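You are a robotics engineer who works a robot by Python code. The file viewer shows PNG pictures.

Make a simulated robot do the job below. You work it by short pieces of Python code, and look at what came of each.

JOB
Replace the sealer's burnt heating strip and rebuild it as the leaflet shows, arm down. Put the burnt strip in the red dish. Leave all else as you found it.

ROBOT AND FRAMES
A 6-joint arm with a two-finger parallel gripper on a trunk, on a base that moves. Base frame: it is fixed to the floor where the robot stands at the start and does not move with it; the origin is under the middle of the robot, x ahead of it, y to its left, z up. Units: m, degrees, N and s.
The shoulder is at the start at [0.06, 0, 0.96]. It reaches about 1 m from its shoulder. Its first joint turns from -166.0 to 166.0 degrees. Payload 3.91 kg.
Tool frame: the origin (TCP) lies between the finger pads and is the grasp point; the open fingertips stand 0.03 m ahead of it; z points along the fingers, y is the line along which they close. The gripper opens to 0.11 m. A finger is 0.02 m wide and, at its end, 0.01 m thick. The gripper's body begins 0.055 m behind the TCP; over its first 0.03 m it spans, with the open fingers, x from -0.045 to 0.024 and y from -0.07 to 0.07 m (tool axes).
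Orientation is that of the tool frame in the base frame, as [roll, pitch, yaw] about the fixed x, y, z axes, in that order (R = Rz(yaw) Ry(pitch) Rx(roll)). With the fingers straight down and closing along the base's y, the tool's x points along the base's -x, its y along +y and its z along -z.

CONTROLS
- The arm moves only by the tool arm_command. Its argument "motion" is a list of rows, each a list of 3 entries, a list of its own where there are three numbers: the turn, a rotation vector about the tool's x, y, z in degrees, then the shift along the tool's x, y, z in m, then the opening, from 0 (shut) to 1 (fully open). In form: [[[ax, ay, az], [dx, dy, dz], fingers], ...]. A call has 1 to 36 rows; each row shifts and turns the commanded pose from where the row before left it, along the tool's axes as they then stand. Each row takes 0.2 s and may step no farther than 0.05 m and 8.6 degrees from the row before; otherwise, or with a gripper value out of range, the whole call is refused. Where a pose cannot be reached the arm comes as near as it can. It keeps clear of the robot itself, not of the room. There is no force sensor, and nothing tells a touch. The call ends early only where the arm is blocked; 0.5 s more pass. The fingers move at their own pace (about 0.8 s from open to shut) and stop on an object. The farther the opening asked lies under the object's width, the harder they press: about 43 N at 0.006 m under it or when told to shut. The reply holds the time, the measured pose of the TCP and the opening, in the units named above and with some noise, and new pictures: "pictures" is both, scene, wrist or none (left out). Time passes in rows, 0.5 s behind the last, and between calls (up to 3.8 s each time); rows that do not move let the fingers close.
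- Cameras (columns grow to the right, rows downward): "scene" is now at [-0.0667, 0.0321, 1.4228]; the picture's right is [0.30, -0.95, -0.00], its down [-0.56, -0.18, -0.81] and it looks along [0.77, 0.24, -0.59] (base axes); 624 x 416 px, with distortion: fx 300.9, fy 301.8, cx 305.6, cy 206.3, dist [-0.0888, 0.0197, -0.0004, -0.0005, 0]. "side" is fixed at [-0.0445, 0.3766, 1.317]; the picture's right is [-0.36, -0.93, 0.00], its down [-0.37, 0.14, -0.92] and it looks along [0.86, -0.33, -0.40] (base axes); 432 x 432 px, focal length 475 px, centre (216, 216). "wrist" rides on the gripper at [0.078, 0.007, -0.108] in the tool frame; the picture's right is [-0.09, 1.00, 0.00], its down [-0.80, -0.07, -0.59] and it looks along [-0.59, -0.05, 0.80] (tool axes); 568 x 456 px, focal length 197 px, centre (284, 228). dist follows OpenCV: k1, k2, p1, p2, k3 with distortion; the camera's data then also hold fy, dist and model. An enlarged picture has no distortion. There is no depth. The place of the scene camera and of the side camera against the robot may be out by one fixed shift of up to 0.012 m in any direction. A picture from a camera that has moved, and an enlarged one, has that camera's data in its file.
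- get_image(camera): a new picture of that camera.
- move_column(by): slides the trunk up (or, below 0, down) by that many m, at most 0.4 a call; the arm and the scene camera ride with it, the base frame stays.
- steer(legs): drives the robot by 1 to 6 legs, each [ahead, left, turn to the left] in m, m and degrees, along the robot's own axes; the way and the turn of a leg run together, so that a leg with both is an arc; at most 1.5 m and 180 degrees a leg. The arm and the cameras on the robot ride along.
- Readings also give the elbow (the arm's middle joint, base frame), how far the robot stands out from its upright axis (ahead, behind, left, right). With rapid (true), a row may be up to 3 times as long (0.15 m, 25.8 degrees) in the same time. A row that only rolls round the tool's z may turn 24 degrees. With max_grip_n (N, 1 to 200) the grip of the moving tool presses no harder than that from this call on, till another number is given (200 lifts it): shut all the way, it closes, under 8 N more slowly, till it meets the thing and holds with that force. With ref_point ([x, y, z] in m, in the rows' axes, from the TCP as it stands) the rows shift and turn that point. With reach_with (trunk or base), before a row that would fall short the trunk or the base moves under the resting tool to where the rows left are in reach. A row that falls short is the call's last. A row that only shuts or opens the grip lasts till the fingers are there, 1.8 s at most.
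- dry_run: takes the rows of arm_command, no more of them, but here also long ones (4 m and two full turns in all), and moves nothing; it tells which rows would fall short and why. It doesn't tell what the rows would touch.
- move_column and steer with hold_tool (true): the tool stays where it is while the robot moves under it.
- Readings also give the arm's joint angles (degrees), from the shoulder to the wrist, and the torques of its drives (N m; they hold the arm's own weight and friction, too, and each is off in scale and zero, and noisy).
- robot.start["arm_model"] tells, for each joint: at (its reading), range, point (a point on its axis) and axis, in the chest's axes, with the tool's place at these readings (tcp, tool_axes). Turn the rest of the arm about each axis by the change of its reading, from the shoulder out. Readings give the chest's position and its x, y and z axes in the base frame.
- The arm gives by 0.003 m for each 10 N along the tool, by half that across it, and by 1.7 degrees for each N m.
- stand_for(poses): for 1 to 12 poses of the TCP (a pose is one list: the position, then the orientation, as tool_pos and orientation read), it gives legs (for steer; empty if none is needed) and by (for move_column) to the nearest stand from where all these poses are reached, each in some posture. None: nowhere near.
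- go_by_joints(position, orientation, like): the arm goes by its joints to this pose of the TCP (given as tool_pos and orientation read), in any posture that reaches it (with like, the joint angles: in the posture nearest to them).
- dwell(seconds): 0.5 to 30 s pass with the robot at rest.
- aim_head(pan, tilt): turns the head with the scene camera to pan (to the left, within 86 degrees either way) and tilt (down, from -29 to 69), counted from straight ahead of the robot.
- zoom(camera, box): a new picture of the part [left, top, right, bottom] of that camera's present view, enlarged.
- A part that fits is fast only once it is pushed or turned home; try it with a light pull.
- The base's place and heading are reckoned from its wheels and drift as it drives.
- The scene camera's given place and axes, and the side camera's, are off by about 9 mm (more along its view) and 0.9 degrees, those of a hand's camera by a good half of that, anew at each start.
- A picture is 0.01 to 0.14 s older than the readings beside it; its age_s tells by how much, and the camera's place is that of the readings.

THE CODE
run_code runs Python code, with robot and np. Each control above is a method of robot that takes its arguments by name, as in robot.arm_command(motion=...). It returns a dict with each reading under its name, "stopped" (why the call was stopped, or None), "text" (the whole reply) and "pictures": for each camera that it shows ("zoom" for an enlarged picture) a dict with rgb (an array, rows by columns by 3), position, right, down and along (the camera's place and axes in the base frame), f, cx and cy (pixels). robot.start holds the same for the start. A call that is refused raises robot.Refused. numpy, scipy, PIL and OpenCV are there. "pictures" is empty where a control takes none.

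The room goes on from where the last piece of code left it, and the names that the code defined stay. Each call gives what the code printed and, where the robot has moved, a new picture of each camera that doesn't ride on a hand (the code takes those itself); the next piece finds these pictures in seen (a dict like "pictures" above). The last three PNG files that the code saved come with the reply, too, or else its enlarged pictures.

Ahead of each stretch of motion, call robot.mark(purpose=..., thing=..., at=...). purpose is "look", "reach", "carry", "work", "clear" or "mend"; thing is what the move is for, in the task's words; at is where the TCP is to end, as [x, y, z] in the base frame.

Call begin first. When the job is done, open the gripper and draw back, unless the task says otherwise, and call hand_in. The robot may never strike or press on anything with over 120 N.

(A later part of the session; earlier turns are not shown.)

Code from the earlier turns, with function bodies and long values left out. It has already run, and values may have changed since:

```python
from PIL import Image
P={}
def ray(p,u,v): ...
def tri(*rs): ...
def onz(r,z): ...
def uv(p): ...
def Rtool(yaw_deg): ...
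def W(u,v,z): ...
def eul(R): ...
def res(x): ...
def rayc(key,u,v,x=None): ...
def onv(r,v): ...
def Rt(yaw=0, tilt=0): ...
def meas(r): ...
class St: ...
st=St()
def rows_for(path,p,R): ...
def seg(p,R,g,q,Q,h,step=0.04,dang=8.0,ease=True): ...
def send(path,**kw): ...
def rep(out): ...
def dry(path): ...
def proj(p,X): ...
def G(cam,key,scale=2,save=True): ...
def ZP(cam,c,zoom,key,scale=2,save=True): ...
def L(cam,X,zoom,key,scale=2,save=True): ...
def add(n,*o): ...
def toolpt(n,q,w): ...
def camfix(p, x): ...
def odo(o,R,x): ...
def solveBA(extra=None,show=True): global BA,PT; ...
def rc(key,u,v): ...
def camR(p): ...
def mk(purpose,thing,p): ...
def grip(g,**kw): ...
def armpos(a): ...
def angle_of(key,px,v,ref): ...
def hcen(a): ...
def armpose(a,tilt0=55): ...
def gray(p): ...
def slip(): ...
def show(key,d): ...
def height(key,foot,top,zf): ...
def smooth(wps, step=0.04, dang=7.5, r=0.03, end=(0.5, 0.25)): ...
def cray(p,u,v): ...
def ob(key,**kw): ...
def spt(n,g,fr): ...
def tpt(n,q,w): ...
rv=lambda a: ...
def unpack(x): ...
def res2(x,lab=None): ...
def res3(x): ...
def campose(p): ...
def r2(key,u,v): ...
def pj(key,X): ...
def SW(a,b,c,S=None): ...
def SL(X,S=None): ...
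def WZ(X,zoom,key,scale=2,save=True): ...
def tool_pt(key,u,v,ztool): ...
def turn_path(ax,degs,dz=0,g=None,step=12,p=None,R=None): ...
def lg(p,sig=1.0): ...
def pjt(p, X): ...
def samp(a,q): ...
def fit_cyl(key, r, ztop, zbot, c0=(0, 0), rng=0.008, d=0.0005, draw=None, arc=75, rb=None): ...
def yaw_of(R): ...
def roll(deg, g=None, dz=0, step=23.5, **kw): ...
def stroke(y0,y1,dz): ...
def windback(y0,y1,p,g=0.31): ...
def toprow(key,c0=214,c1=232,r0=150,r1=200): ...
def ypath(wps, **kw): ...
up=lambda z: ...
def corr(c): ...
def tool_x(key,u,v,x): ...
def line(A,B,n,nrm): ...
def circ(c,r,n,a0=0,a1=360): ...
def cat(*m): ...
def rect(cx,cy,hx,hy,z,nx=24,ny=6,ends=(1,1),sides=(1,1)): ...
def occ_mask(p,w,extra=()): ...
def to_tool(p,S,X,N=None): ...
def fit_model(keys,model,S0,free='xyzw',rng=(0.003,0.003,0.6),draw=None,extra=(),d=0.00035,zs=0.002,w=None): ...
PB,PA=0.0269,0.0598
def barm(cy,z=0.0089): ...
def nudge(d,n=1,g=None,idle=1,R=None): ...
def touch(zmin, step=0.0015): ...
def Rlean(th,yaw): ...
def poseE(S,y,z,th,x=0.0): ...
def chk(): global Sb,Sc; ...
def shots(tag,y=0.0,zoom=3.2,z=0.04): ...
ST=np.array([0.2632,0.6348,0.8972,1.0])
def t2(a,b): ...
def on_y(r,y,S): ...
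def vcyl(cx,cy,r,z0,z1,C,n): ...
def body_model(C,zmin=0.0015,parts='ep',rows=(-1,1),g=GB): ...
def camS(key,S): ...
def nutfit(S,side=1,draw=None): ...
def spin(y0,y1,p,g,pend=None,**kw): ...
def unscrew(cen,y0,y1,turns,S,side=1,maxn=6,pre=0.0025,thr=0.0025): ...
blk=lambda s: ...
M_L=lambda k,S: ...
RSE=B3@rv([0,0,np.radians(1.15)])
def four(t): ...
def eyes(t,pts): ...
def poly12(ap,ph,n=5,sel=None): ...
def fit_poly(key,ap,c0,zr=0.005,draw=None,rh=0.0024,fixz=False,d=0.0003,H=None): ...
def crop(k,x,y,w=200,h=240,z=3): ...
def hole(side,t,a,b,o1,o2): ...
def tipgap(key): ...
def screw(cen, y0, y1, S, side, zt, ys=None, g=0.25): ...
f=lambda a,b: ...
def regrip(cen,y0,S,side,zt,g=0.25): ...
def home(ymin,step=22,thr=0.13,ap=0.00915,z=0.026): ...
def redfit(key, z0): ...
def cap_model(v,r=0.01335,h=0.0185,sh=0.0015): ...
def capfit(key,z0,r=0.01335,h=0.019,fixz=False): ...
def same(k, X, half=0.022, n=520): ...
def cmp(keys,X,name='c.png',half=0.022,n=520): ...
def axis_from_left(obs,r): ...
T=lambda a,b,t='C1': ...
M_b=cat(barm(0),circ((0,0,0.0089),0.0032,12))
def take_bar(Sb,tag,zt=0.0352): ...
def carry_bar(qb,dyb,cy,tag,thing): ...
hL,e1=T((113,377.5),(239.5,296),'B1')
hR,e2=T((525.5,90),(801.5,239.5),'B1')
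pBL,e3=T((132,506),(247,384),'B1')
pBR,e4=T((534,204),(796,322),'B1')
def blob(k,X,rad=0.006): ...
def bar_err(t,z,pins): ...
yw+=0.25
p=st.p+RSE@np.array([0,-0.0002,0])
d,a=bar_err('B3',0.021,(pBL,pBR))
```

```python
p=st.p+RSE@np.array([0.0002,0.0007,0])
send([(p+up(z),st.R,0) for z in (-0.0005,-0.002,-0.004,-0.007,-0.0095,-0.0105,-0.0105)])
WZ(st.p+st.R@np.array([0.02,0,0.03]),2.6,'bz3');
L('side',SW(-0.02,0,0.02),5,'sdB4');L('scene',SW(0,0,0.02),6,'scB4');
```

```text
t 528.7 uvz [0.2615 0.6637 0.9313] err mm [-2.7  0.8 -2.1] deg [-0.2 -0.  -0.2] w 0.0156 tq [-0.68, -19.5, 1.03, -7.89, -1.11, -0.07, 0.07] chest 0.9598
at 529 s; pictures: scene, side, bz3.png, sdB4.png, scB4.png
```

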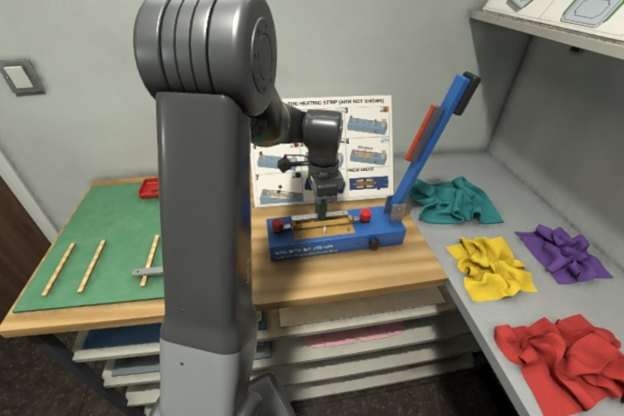

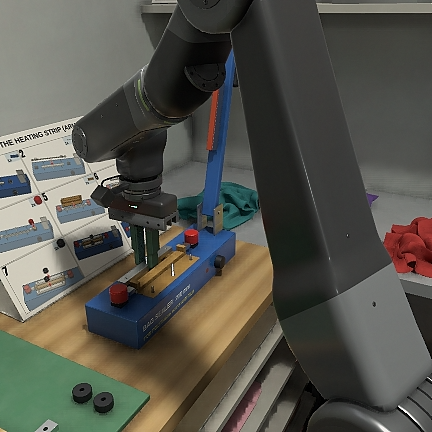

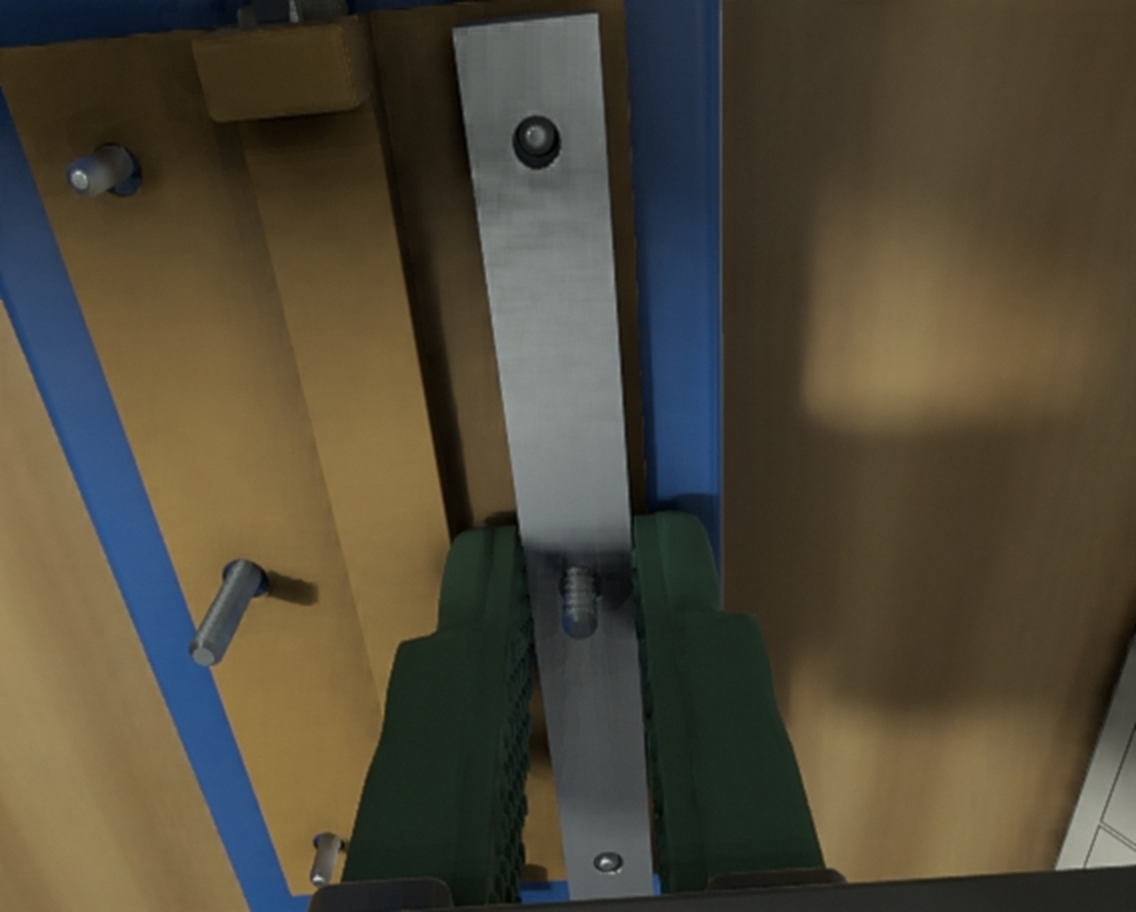

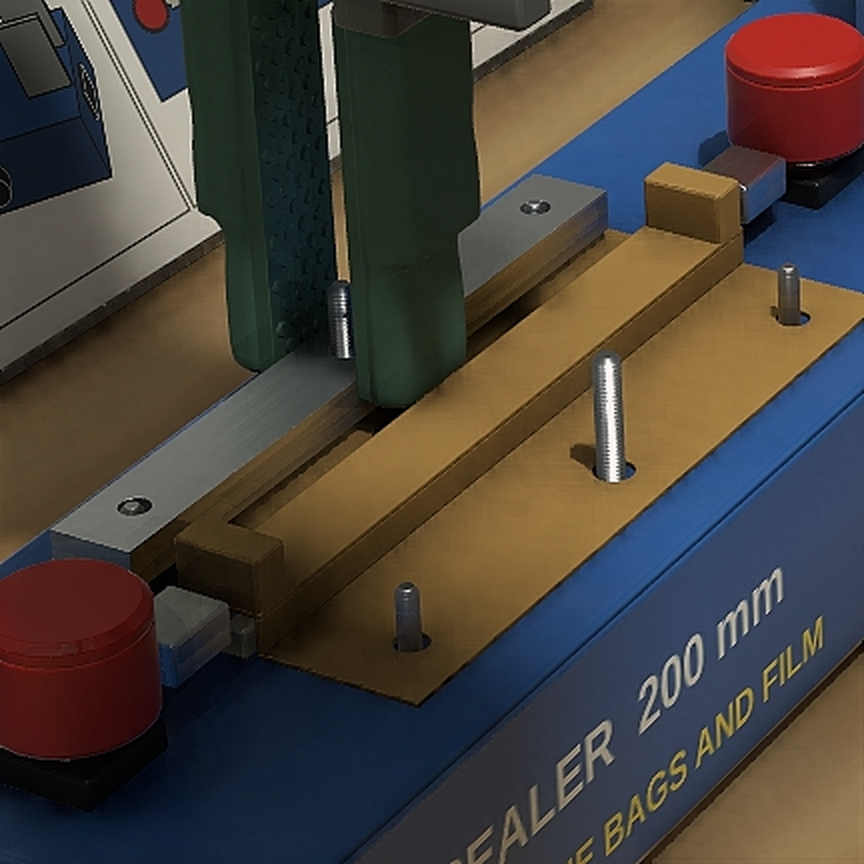

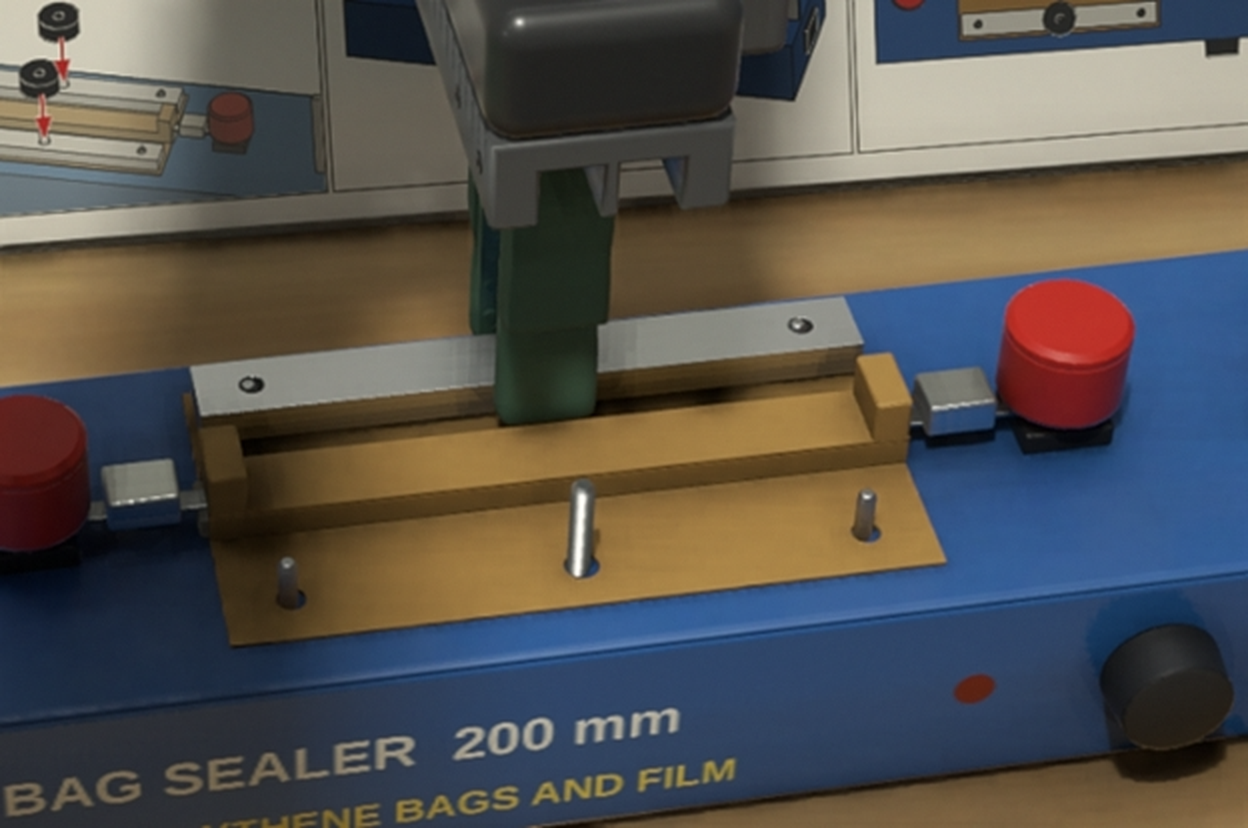

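```python
mk('clear','back clamp bar',st.p+up(0.035))
grip(0.178)
WZ(st.p+st.R@np.array([0.02,0,0.03]),2.6,'bz4');
L('side',SW(-0.02,0,0.02),5,'sdB5');
```

```text
t 530.0 uvz [0.2618 0.6643 0.9323] err mm [-2.4  1.4 -1.1] deg [ 0.2  0.1 -0.1] w 0.022 tq [0.89, -19.78, 0.97, -6.76, -1.29, 0.43, -0.01] chest 0.9598
at 530 s; pictures: scene, side, bz4.png, sdB5.png
```

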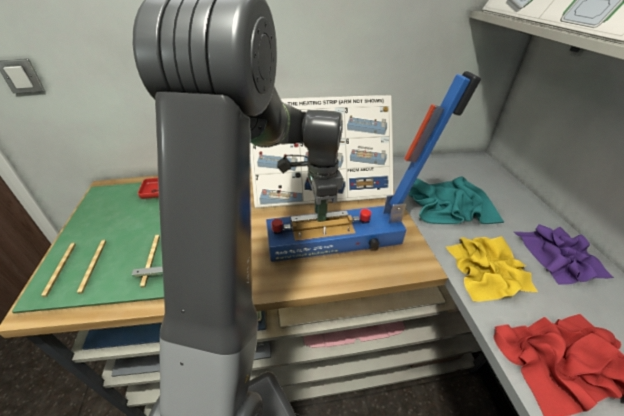

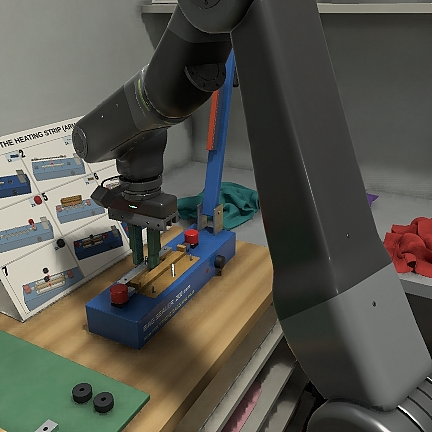

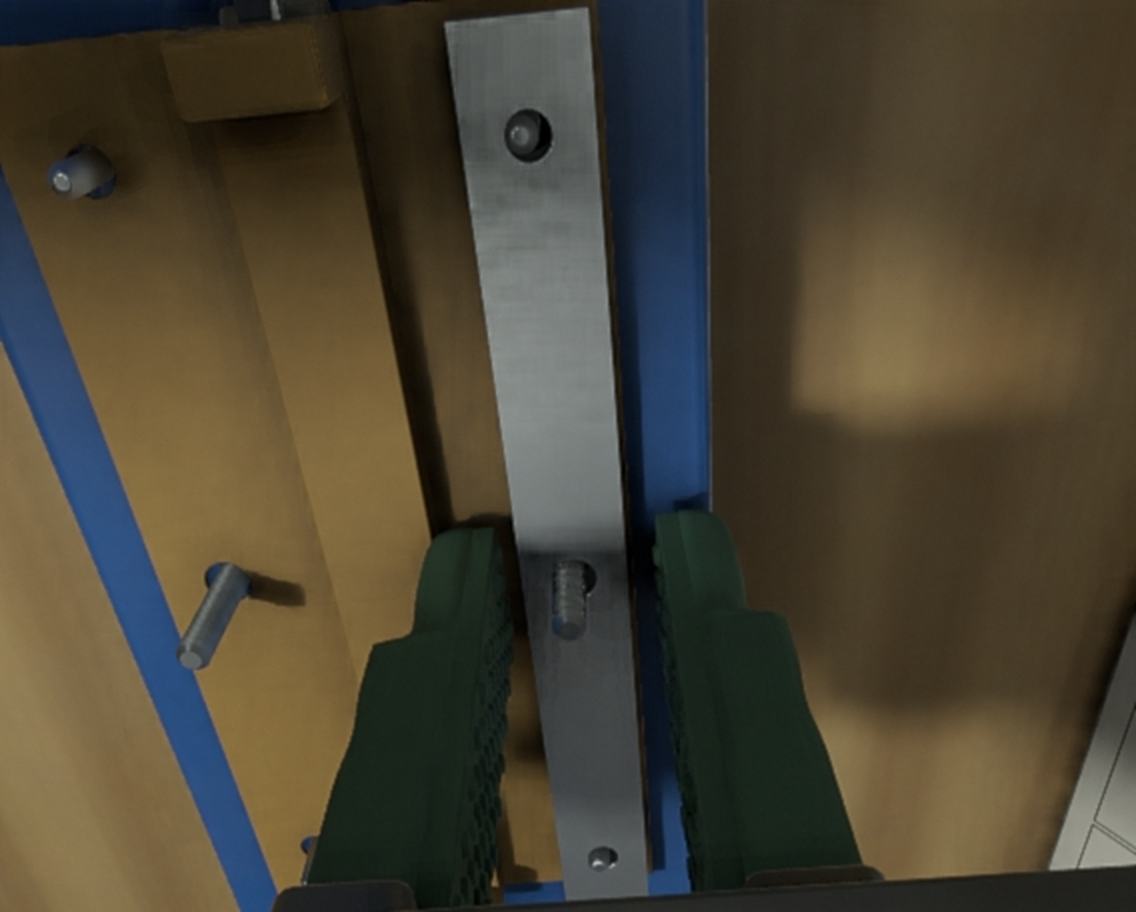

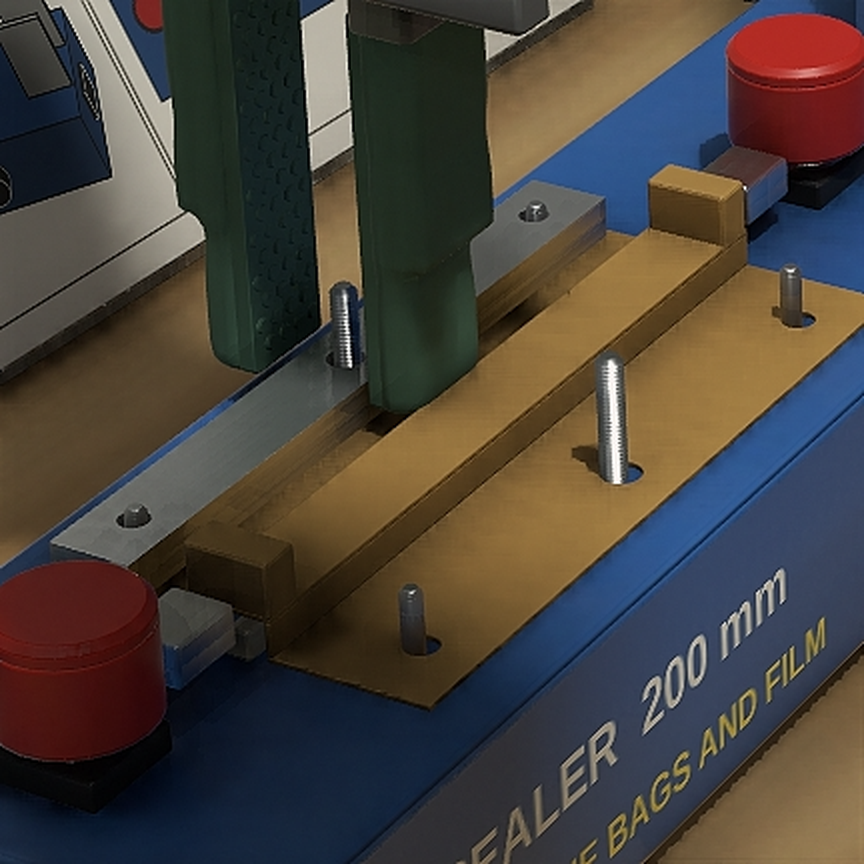

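```python
p=st.p+RSE@np.array([0,0.0016,0])
pg=W(-0.117,0.577,0.891)
send([(p,st.R,st.g),(p+up(0.002),st.R,st.g),(p+up(0.008),st.R,st.g)])
mk('reach','front clamp bar',pg)
st.yaw=yw
path=ypath([(p+up(0.042),yw,0.2),(W(0.10,0.62,0.972),0.6,0.25),(W(-0.105,0.578,0.935),0,0.26),(pg+up(0.024),0,0.26),(pg+up(0.012),0,0.26)],r=[0.014,0.04,0.018,0.005])
path+=[path[-1]]
print(len(path)); send(path)
ks=shots('bf',0.0,2.6,0.04)
Sb,sc=fit_model(ks,M_b,[-0.117,0.577,0.857,0],zs=0.003,draw='f.png',rng=(0.004,0.004,1.5)); print(Sb,sc,SL(st.p,Sb))
L('scene',SW(0,0,0.02),6,'scB6');L('side',SW(-0.02,0,0.02),5,'sdB6');
```

```text
t 531.0 uvz [0.2607 0.6646 0.9409] err mm [-3.5  0.1 -0.5] deg [ 0.09  0.3  -0.2 ] w 0.0191 tq [-0.62, -19.13, 0.99, -7.74, -1.04, 0.02, 0.06] chest 0.9598
15
t 536.3 uvz [-0.1169  0.5765  0.901 ] err mm [ 0.1 -0.5 -2. ] deg [-0.2  -0.1  -0.19] w 0.0286 tq [-0.45, -14.1, 1.04, -6.49, -0.9, -0.01, 0.04] chest 0.9597
[-0.1166  0.5773  0.8573  0.2837] 0.63373935 [-0.0004 -0.0003  0.0457]
at 536 s; pictures: scene, side, f.png, scB6.png, sdB6.png
```

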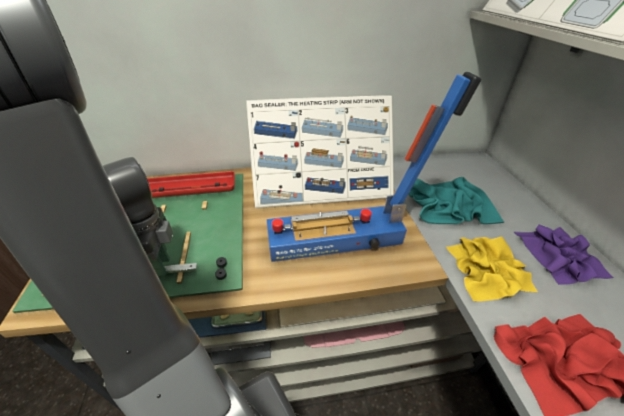

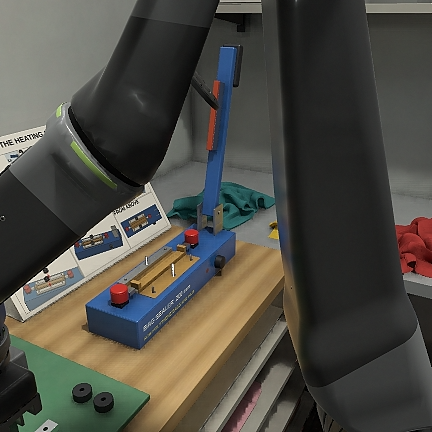

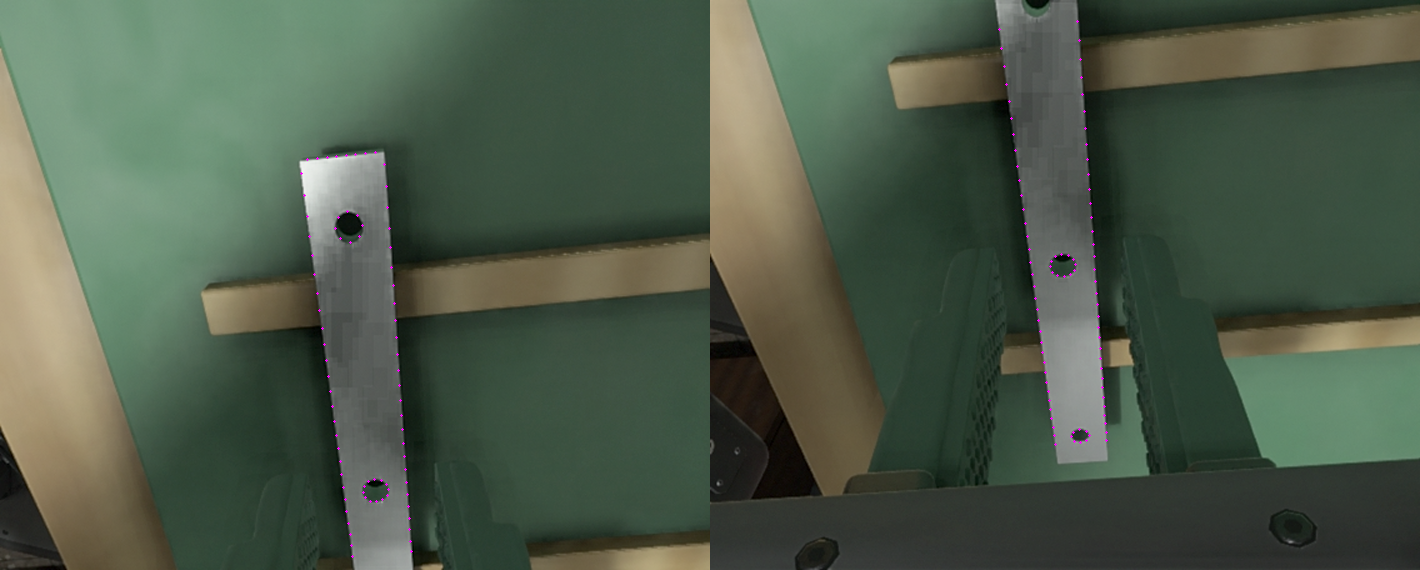

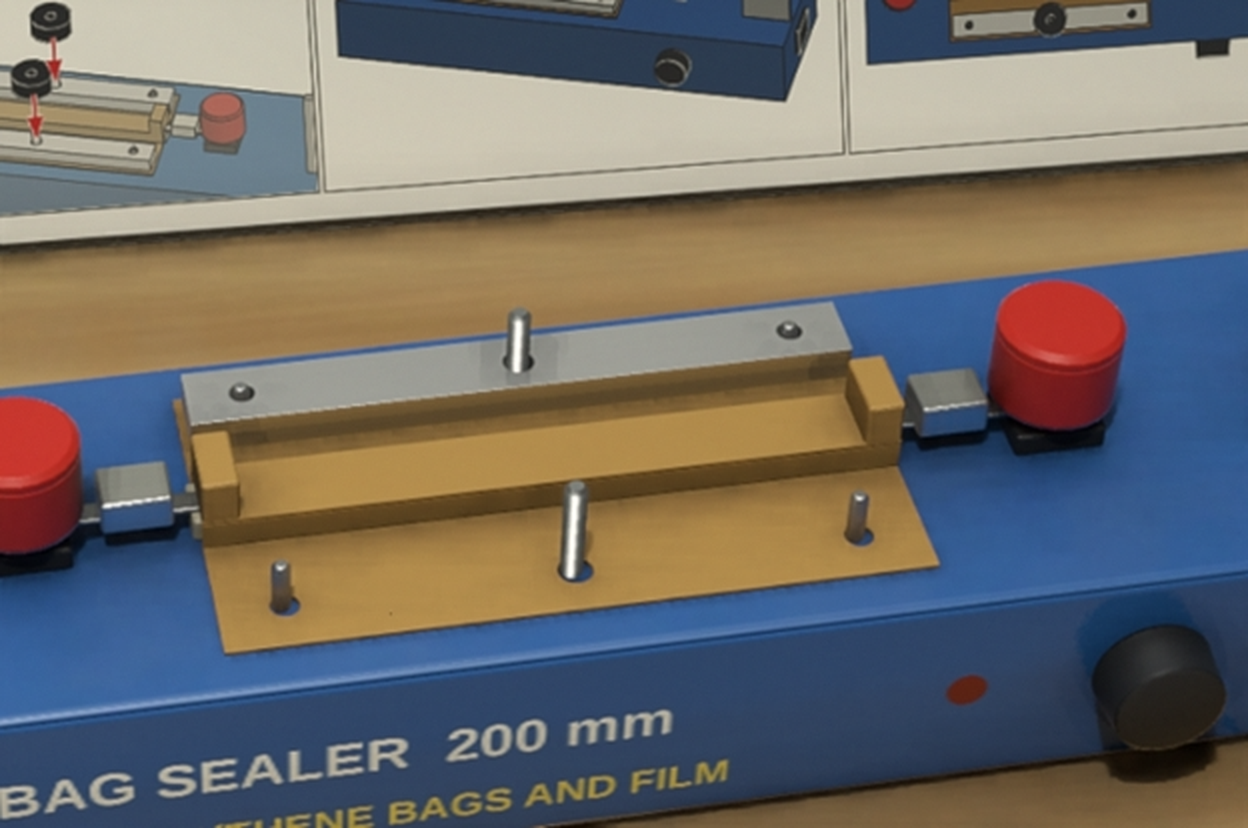

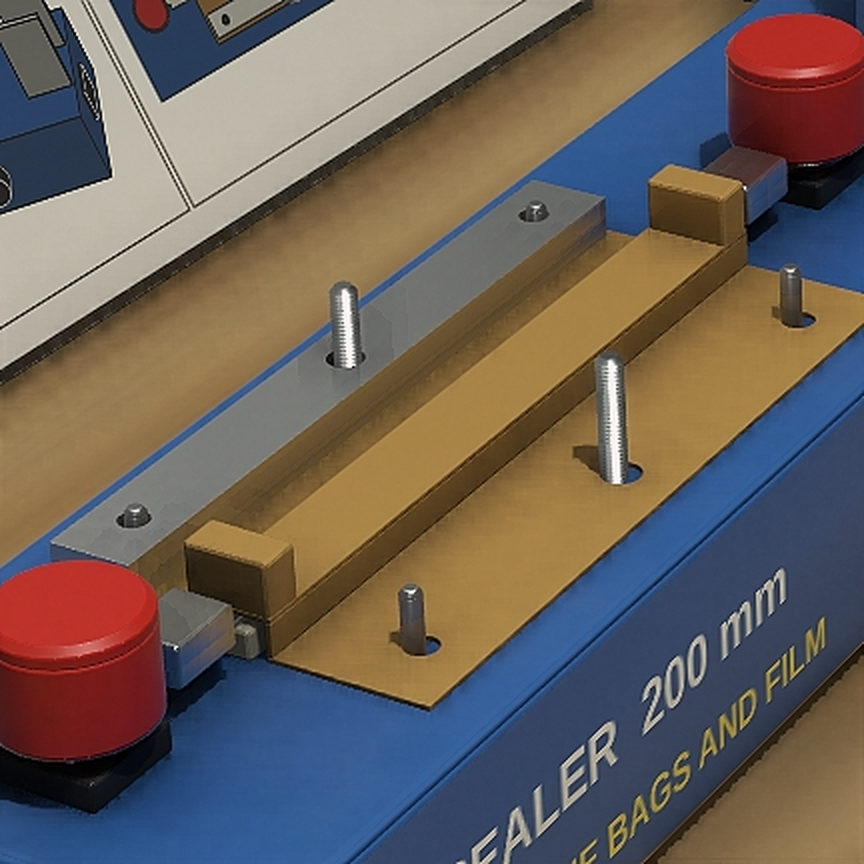

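```python
pFL,e1=T((411.5,589),(280,565.5),'B6'); pFR,e2=T((791,268),(859.5,495.5),'B6'); sFt,e3=T((610.5,357),(575,485),'B6'); sBt,e4=T((343.5,286),(519,313),'B6')
for x,e in ((pFL,e1),(pFR,e2),(sFt,e3),(sBt,e4)): print((x*1000).round(2),e)
qb,dyb=take_bar(Sb,'bF',zt=0.0354)
if 0.0342<qb[2]<0.0364 and st.last['gripper_width']>0.015:
    pc,yw=carry_bar(qb,dyb-0.3,-PB-0.0006,'bF','front clamp bar')
    d,a=bar_err('F1',0.036,(pFL,pFR)); print(d*1000,a)
```

```text
[-58.86 -27.4   10.85] [0.0, 0.0]
[ 60.84 -26.64  10.69] [0.0, 0.0]
[  0.78 -27.07  22.95] [0.0002, 0.0002]
[ 0.81 26.82 22.8 ] [0.0, 0.0]
t 537.2 uvz [-0.1169  0.5763  0.8919] err mm [-0.3 -1.  -0.8] deg [-0.2  -0.2   0.03] w 0.0286 tq [-0.08, -14.17, 1.05, -6.07, -0.88, -0.11, -0.01] chest 0.9597
[-0.1162  0.5773  0.8567  0.0371] 0.64881843 [-0.0003 -0.0001  0.036 ]
t 538.8 uvz [-0.1171  0.5763  0.8919] err mm [-0.5 -1.  -0.8] deg [-0.3  -0.3   0.03] w 0.0157 tq [-0.03, -13.73, 0.99, -6.47, -0.73, -0.1, -0.03] chest 0.9597
[-0.1166  0.5772  0.8568  0.191 ] 0.61503 [-0.      0.      0.0359] -0.09269901009240325
t 539.5 uvz [-0.1184  0.5766  0.8994] err mm [-1.8 -0.7 -2.3] deg [-0.4  -0.3   0.13] w 0.0157 tq [-0.59, -14.01, 1.03, -6.78, -0.91, 0.05, 0.06] chest 0.9597
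[-0.1166  0.5772  0.8657  0.1999] 0.5959884 [-0.      0.0001  0.036 ]
17
t 543.9 uvz [0.2599 0.6093 0.9595] err mm [-3.8  1.2  0.4] deg [ 0.   -0.2  -0.23] w 0.0157 tq [-0.62, -16.54, 0.99, -8.3, -1.05, 0.08, 0.08] chest 0.9595
[391.5 450.2] [279.9 468.3] [-2.13  0.53 37.06] [0.0, 0.0]
[779.  142.8] [872.5 400.5] [-2.3   0.42 36.62] [0.0, 0.0]
[-2.2119  0.4764 36.838 ] -0.05370933962350643
at 544 s; pictures: scene, side, f.png, c.png
```

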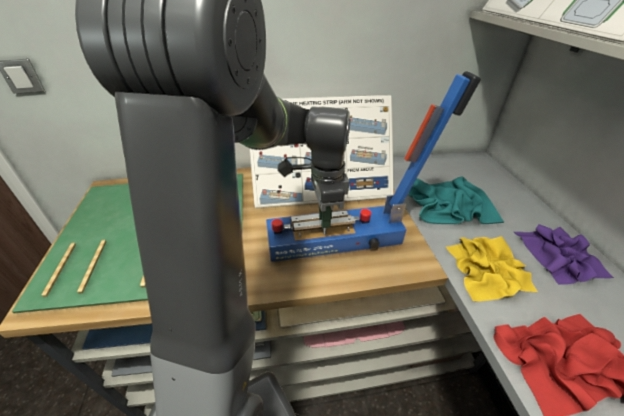

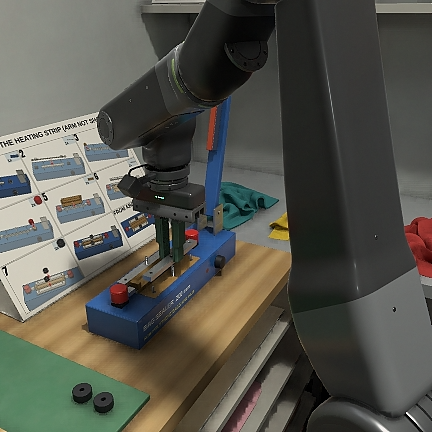

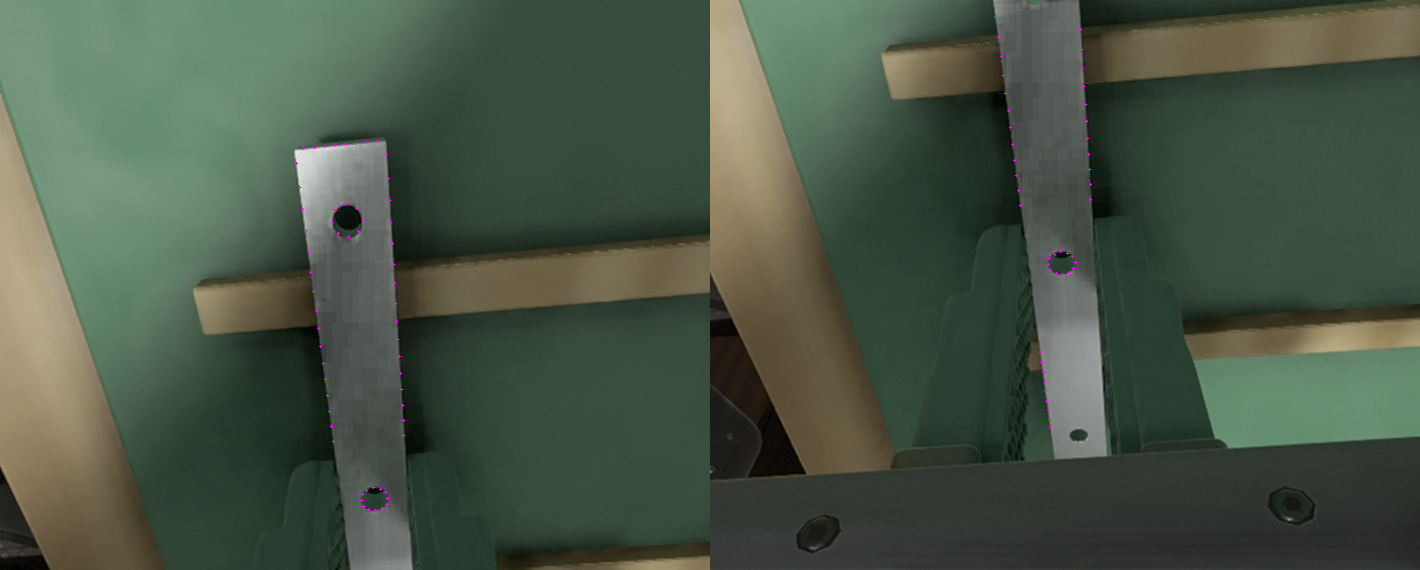

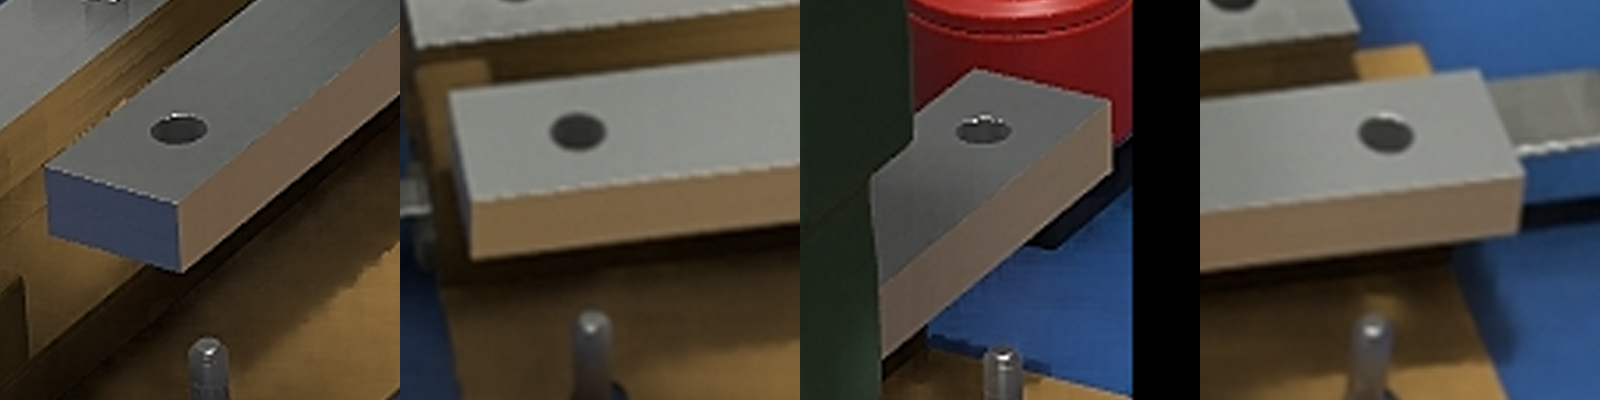

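```python
def unsame(k,X,pt,half=0.02,n=400):
    p=P[k]; o,R=campose(p); c=(X-o)@R; s=p['f']*half/c[2]; q=(pj(k,X)[0]+.5)/p['s']-.5
    return (q-s+np.array(pt)*2*s/n+.5)*p['s']-.5
out=[]
for pin,a,b in ((pFL,(208,344),(192,317)),(pFR,(202,352),(172,320))):
    X=SW(pin[0],pin[1],0.036,ST)+up(-0.008); x,e=T(unsame('sdF1',X,a),unsame('scF1',X,b),'F1'); print((x*1000).round(2),e); out.append(x)
dd=d+(pFL+pFR)/2*[1,1,0]-(out[0]+out[1])/2*[1,1,0]; print(dd*1000)
pFL,pFR=out
p=st.p+RSE@np.array([-dd[0]*0.95,-dd[1]*0.9,-0.0035])
send([(st.p+(p-st.p)*0.6,Rt(yw),0),(p,Rt(yw),0),(p,Rt(yw),0)])
d,a=bar_err('F2',0.0335,(pFL,pFR)); print(d*1000,a)
```

```text
[-59.81 -27.83  11.99] [0.0001, 0.0001]
[ 59.51 -27.02  11.74] [0.0002, 0.0002]
[-1.0699  0.8802 36.838 ]
t 544.6 uvz [0.2616 0.6075 0.9543] err mm [-3.2  0.2 -1.3] deg [ 0.   -0.1  -0.23] w 0.0157 tq [-0.16, -16.74, 1.08, -7.99, -1.02, -0.06, 0.01] chest 0.9595
[399.3 468.9] [281.5 483.7] [-1.04 -0.18 33.97] [0.0001, 0.0001]
[785.3 159.6] [873.1 415.2] [-0.84 -0.28 33.55] [0.0001, 0.0001]
[-0.9383 -0.2293 33.7589] -0.048051934199909586
at 545 s; pictures: scene, side, c.png
```

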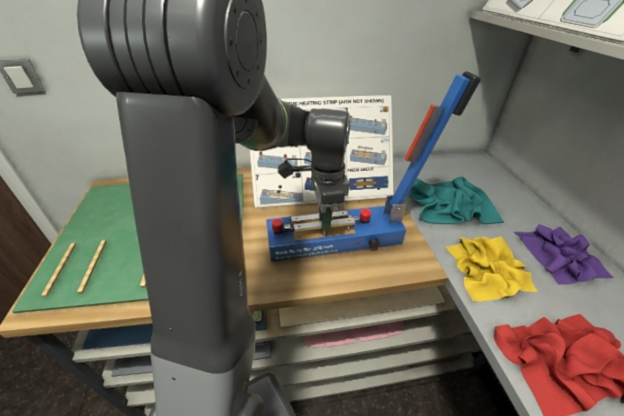

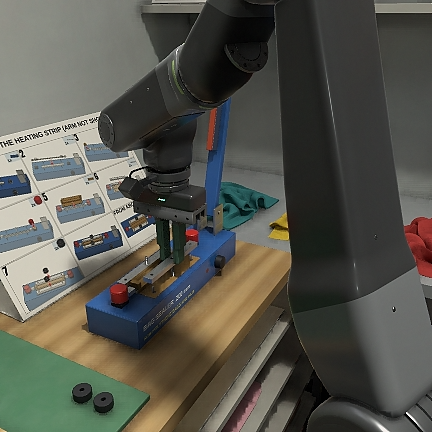

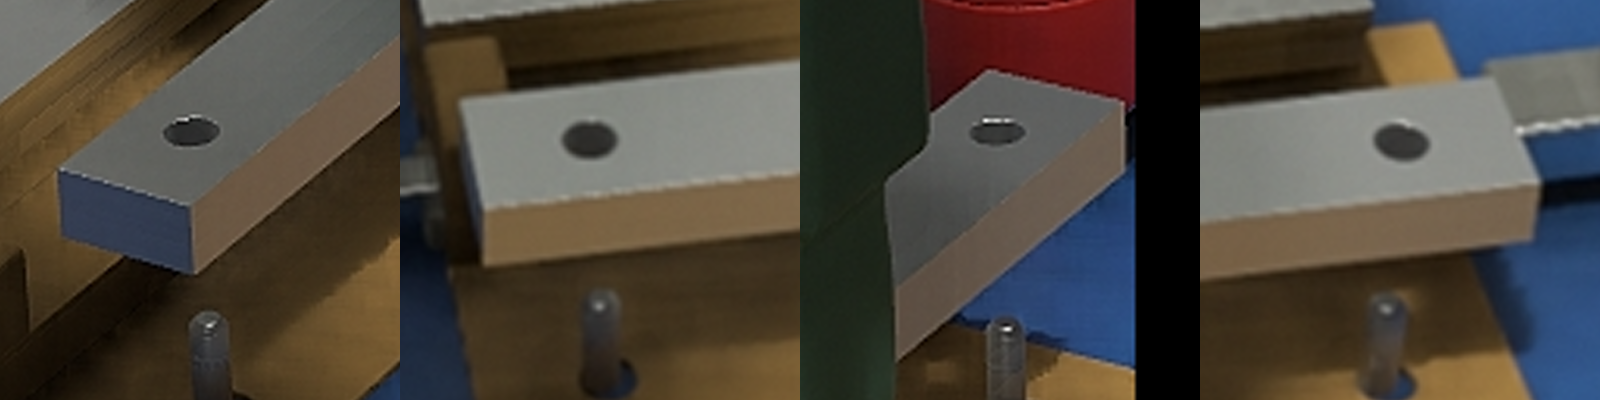

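```python
p=st.p+RSE@np.array([0.0007,0.0002,0])
send([(p+up(z),st.R,0) for z in (-0.0003,-0.0015,-0.0035,-0.006,-0.0095,-0.012,-0.0125,-0.0125)])
d,a=bar_err('F3',0.0215,(pFL,pFR)); print(d*1000,a)
WZ(st.p+st.R@np.array([0.02,0,0.03]),2.6,'fz2');
```

```text
t 546.4 uvz [0.2624 0.6062 0.9426] err mm [-3.1 -1.3 -0.5] deg [ 0.   -0.2  -0.23] w 0.0157 tq [-0.83, -17.33, 1.0, -7.55, -1.0, 0.0, 0.07] chest 0.9595
[411.9 538.2] [289.6 534. ] [ 0.37 -0.74 20.78] [0.0, 0.0]
[793.4 223.2] [874.3 465.3] [ 0.62 -0.79 20.3 ] [0.0, 0.0]
[ 0.4941 -0.7657 20.5392] -0.02269477293107471
at 546 s; pictures: scene, side, c.png, fz2.png
```

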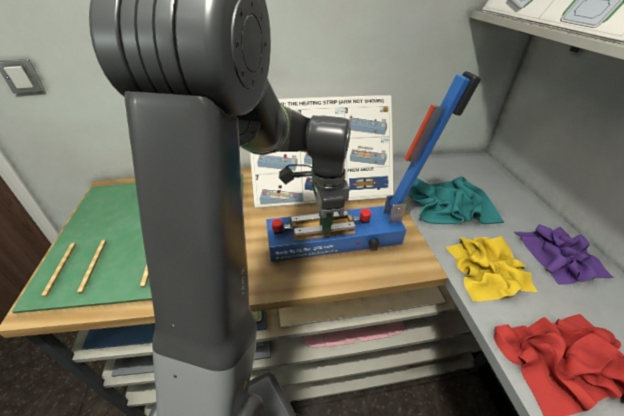

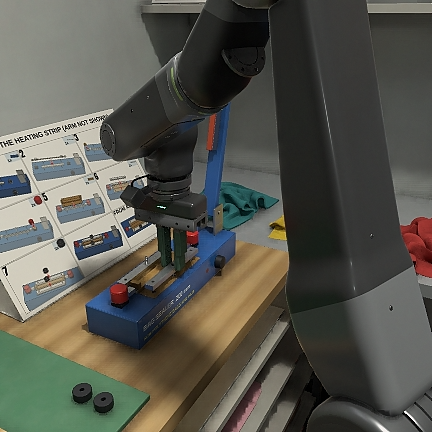

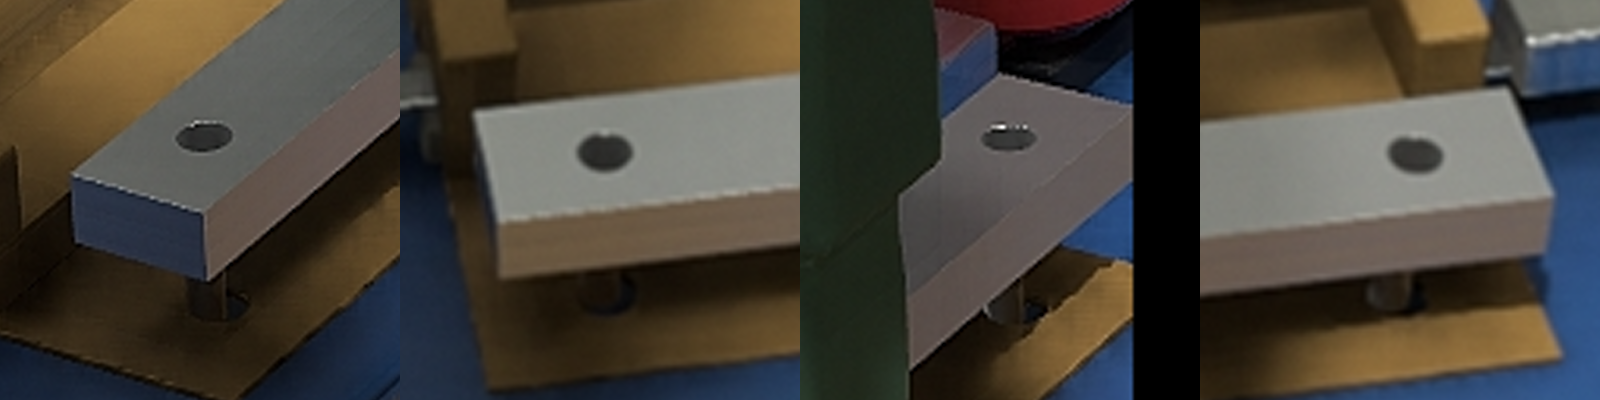

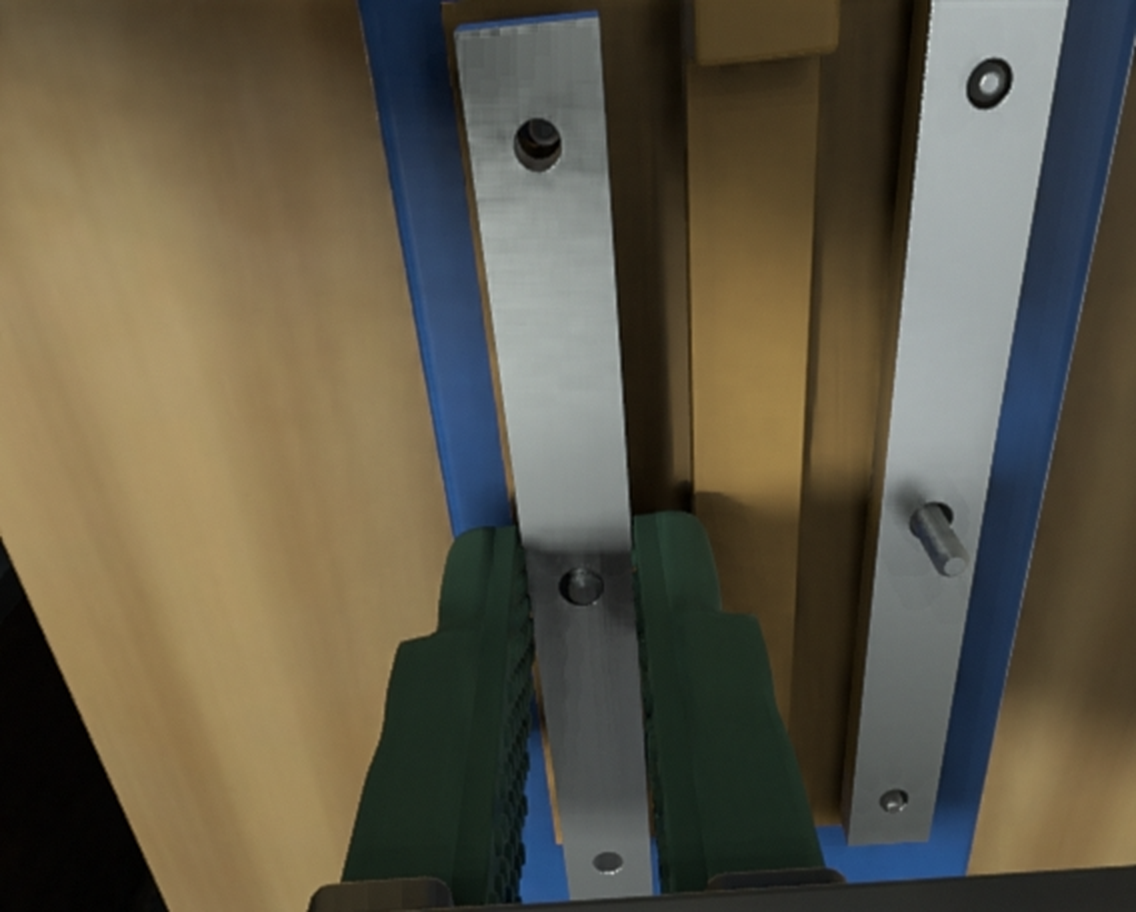

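```python
p=st.p+RSE@np.array([-0.0004,0.0006,0])
send([(p+up(z),st.R,0) for z in (-0.0003,-0.0015,-0.0035,-0.006,-0.0078,-0.0078)])
d,a=bar_err('F4',0.013,(pFL,pFR)); print(d*1000,a)
WZ(st.p+st.R@np.array([0.02,0,0.03]),2.6,'fz3');
```

```text
t 547.7 uvz [0.2623 0.6071 0.9348] err mm [-2.8 -1.  -0.5] deg [ 0.   -0.1  -0.23] w 0.0157 tq [0.69, -16.42, 0.98, -7.48, -1.34, -0.17, -0.01] chest 0.9595
[412.5 576. ] [292.2 557.6] [ 0.99  0.1  13.33] [0.0, 0.0]
[792.2 258.8] [872.9 489.4] [ 1.4   0.13 12.59] [0.0, 0.0]
[ 1.1973  0.115  12.9588] 0.015454204839722421
at 548 s; pictures: scene, side, c.png, fz3.png
```

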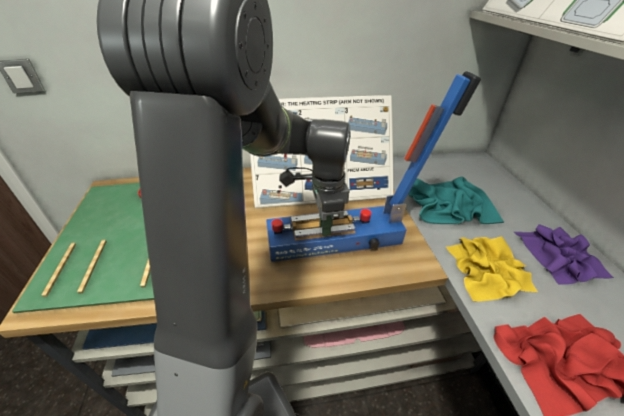

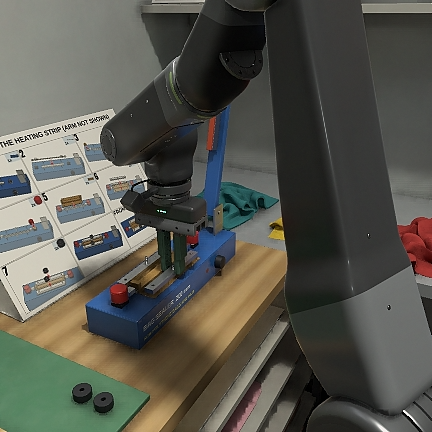

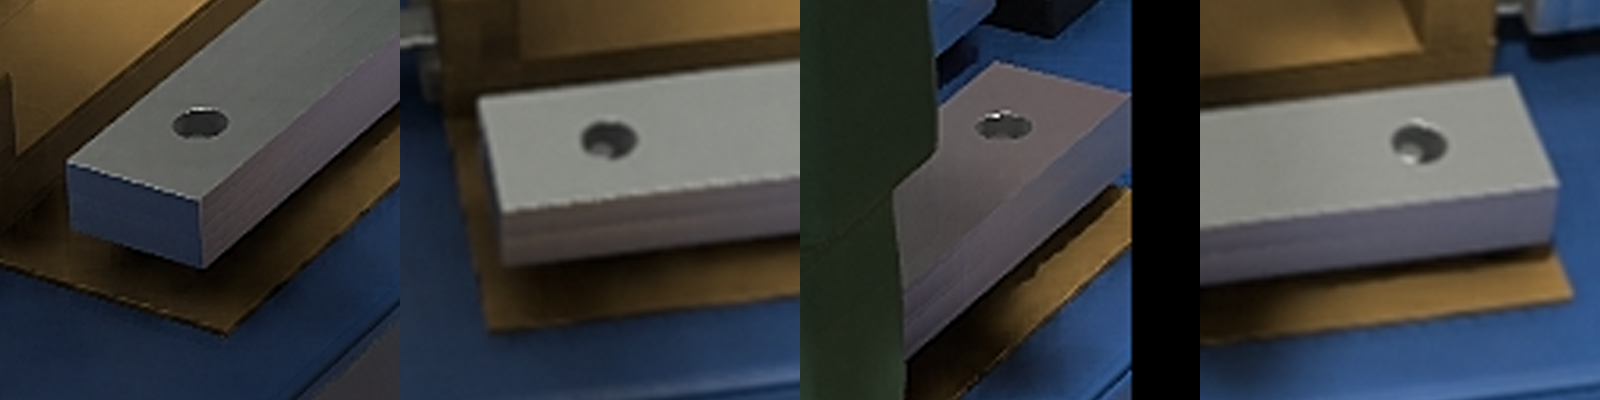

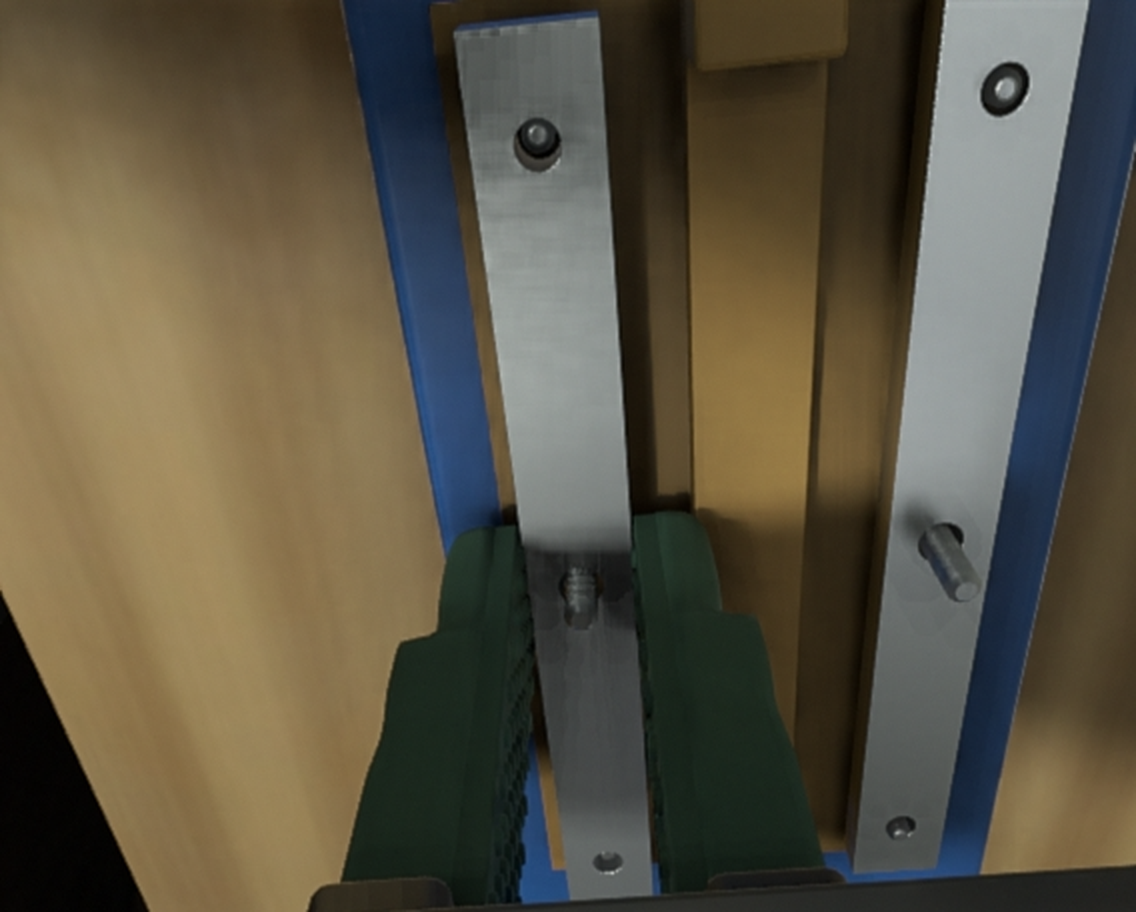

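```python
mk('clear','front clamp bar',st.p+up(0.035))
p=st.p+RSE@np.array([-0.0008,0,0])
send([(p,st.R,0),(p,st.R,0.21)])
WZ(st.p+st.R@np.array([0.02,0.01,0.03]),2.6,'fz4');
L('side',SW(-0.02,0,0.02),5,'sdF5');
```

```text
t 548.6 uvz [0.2613 0.6076 0.9331] err mm [-3.  -0.4 -2.2] deg [-0.1  -0.   -0.23] w 0.0237 tq [-0.28, -17.15, 1.05, -7.7, -0.96, 0.02, 0.02] chest 0.9595
at 549 s; pictures: scene, side, fz4.png, sdF5.png
```

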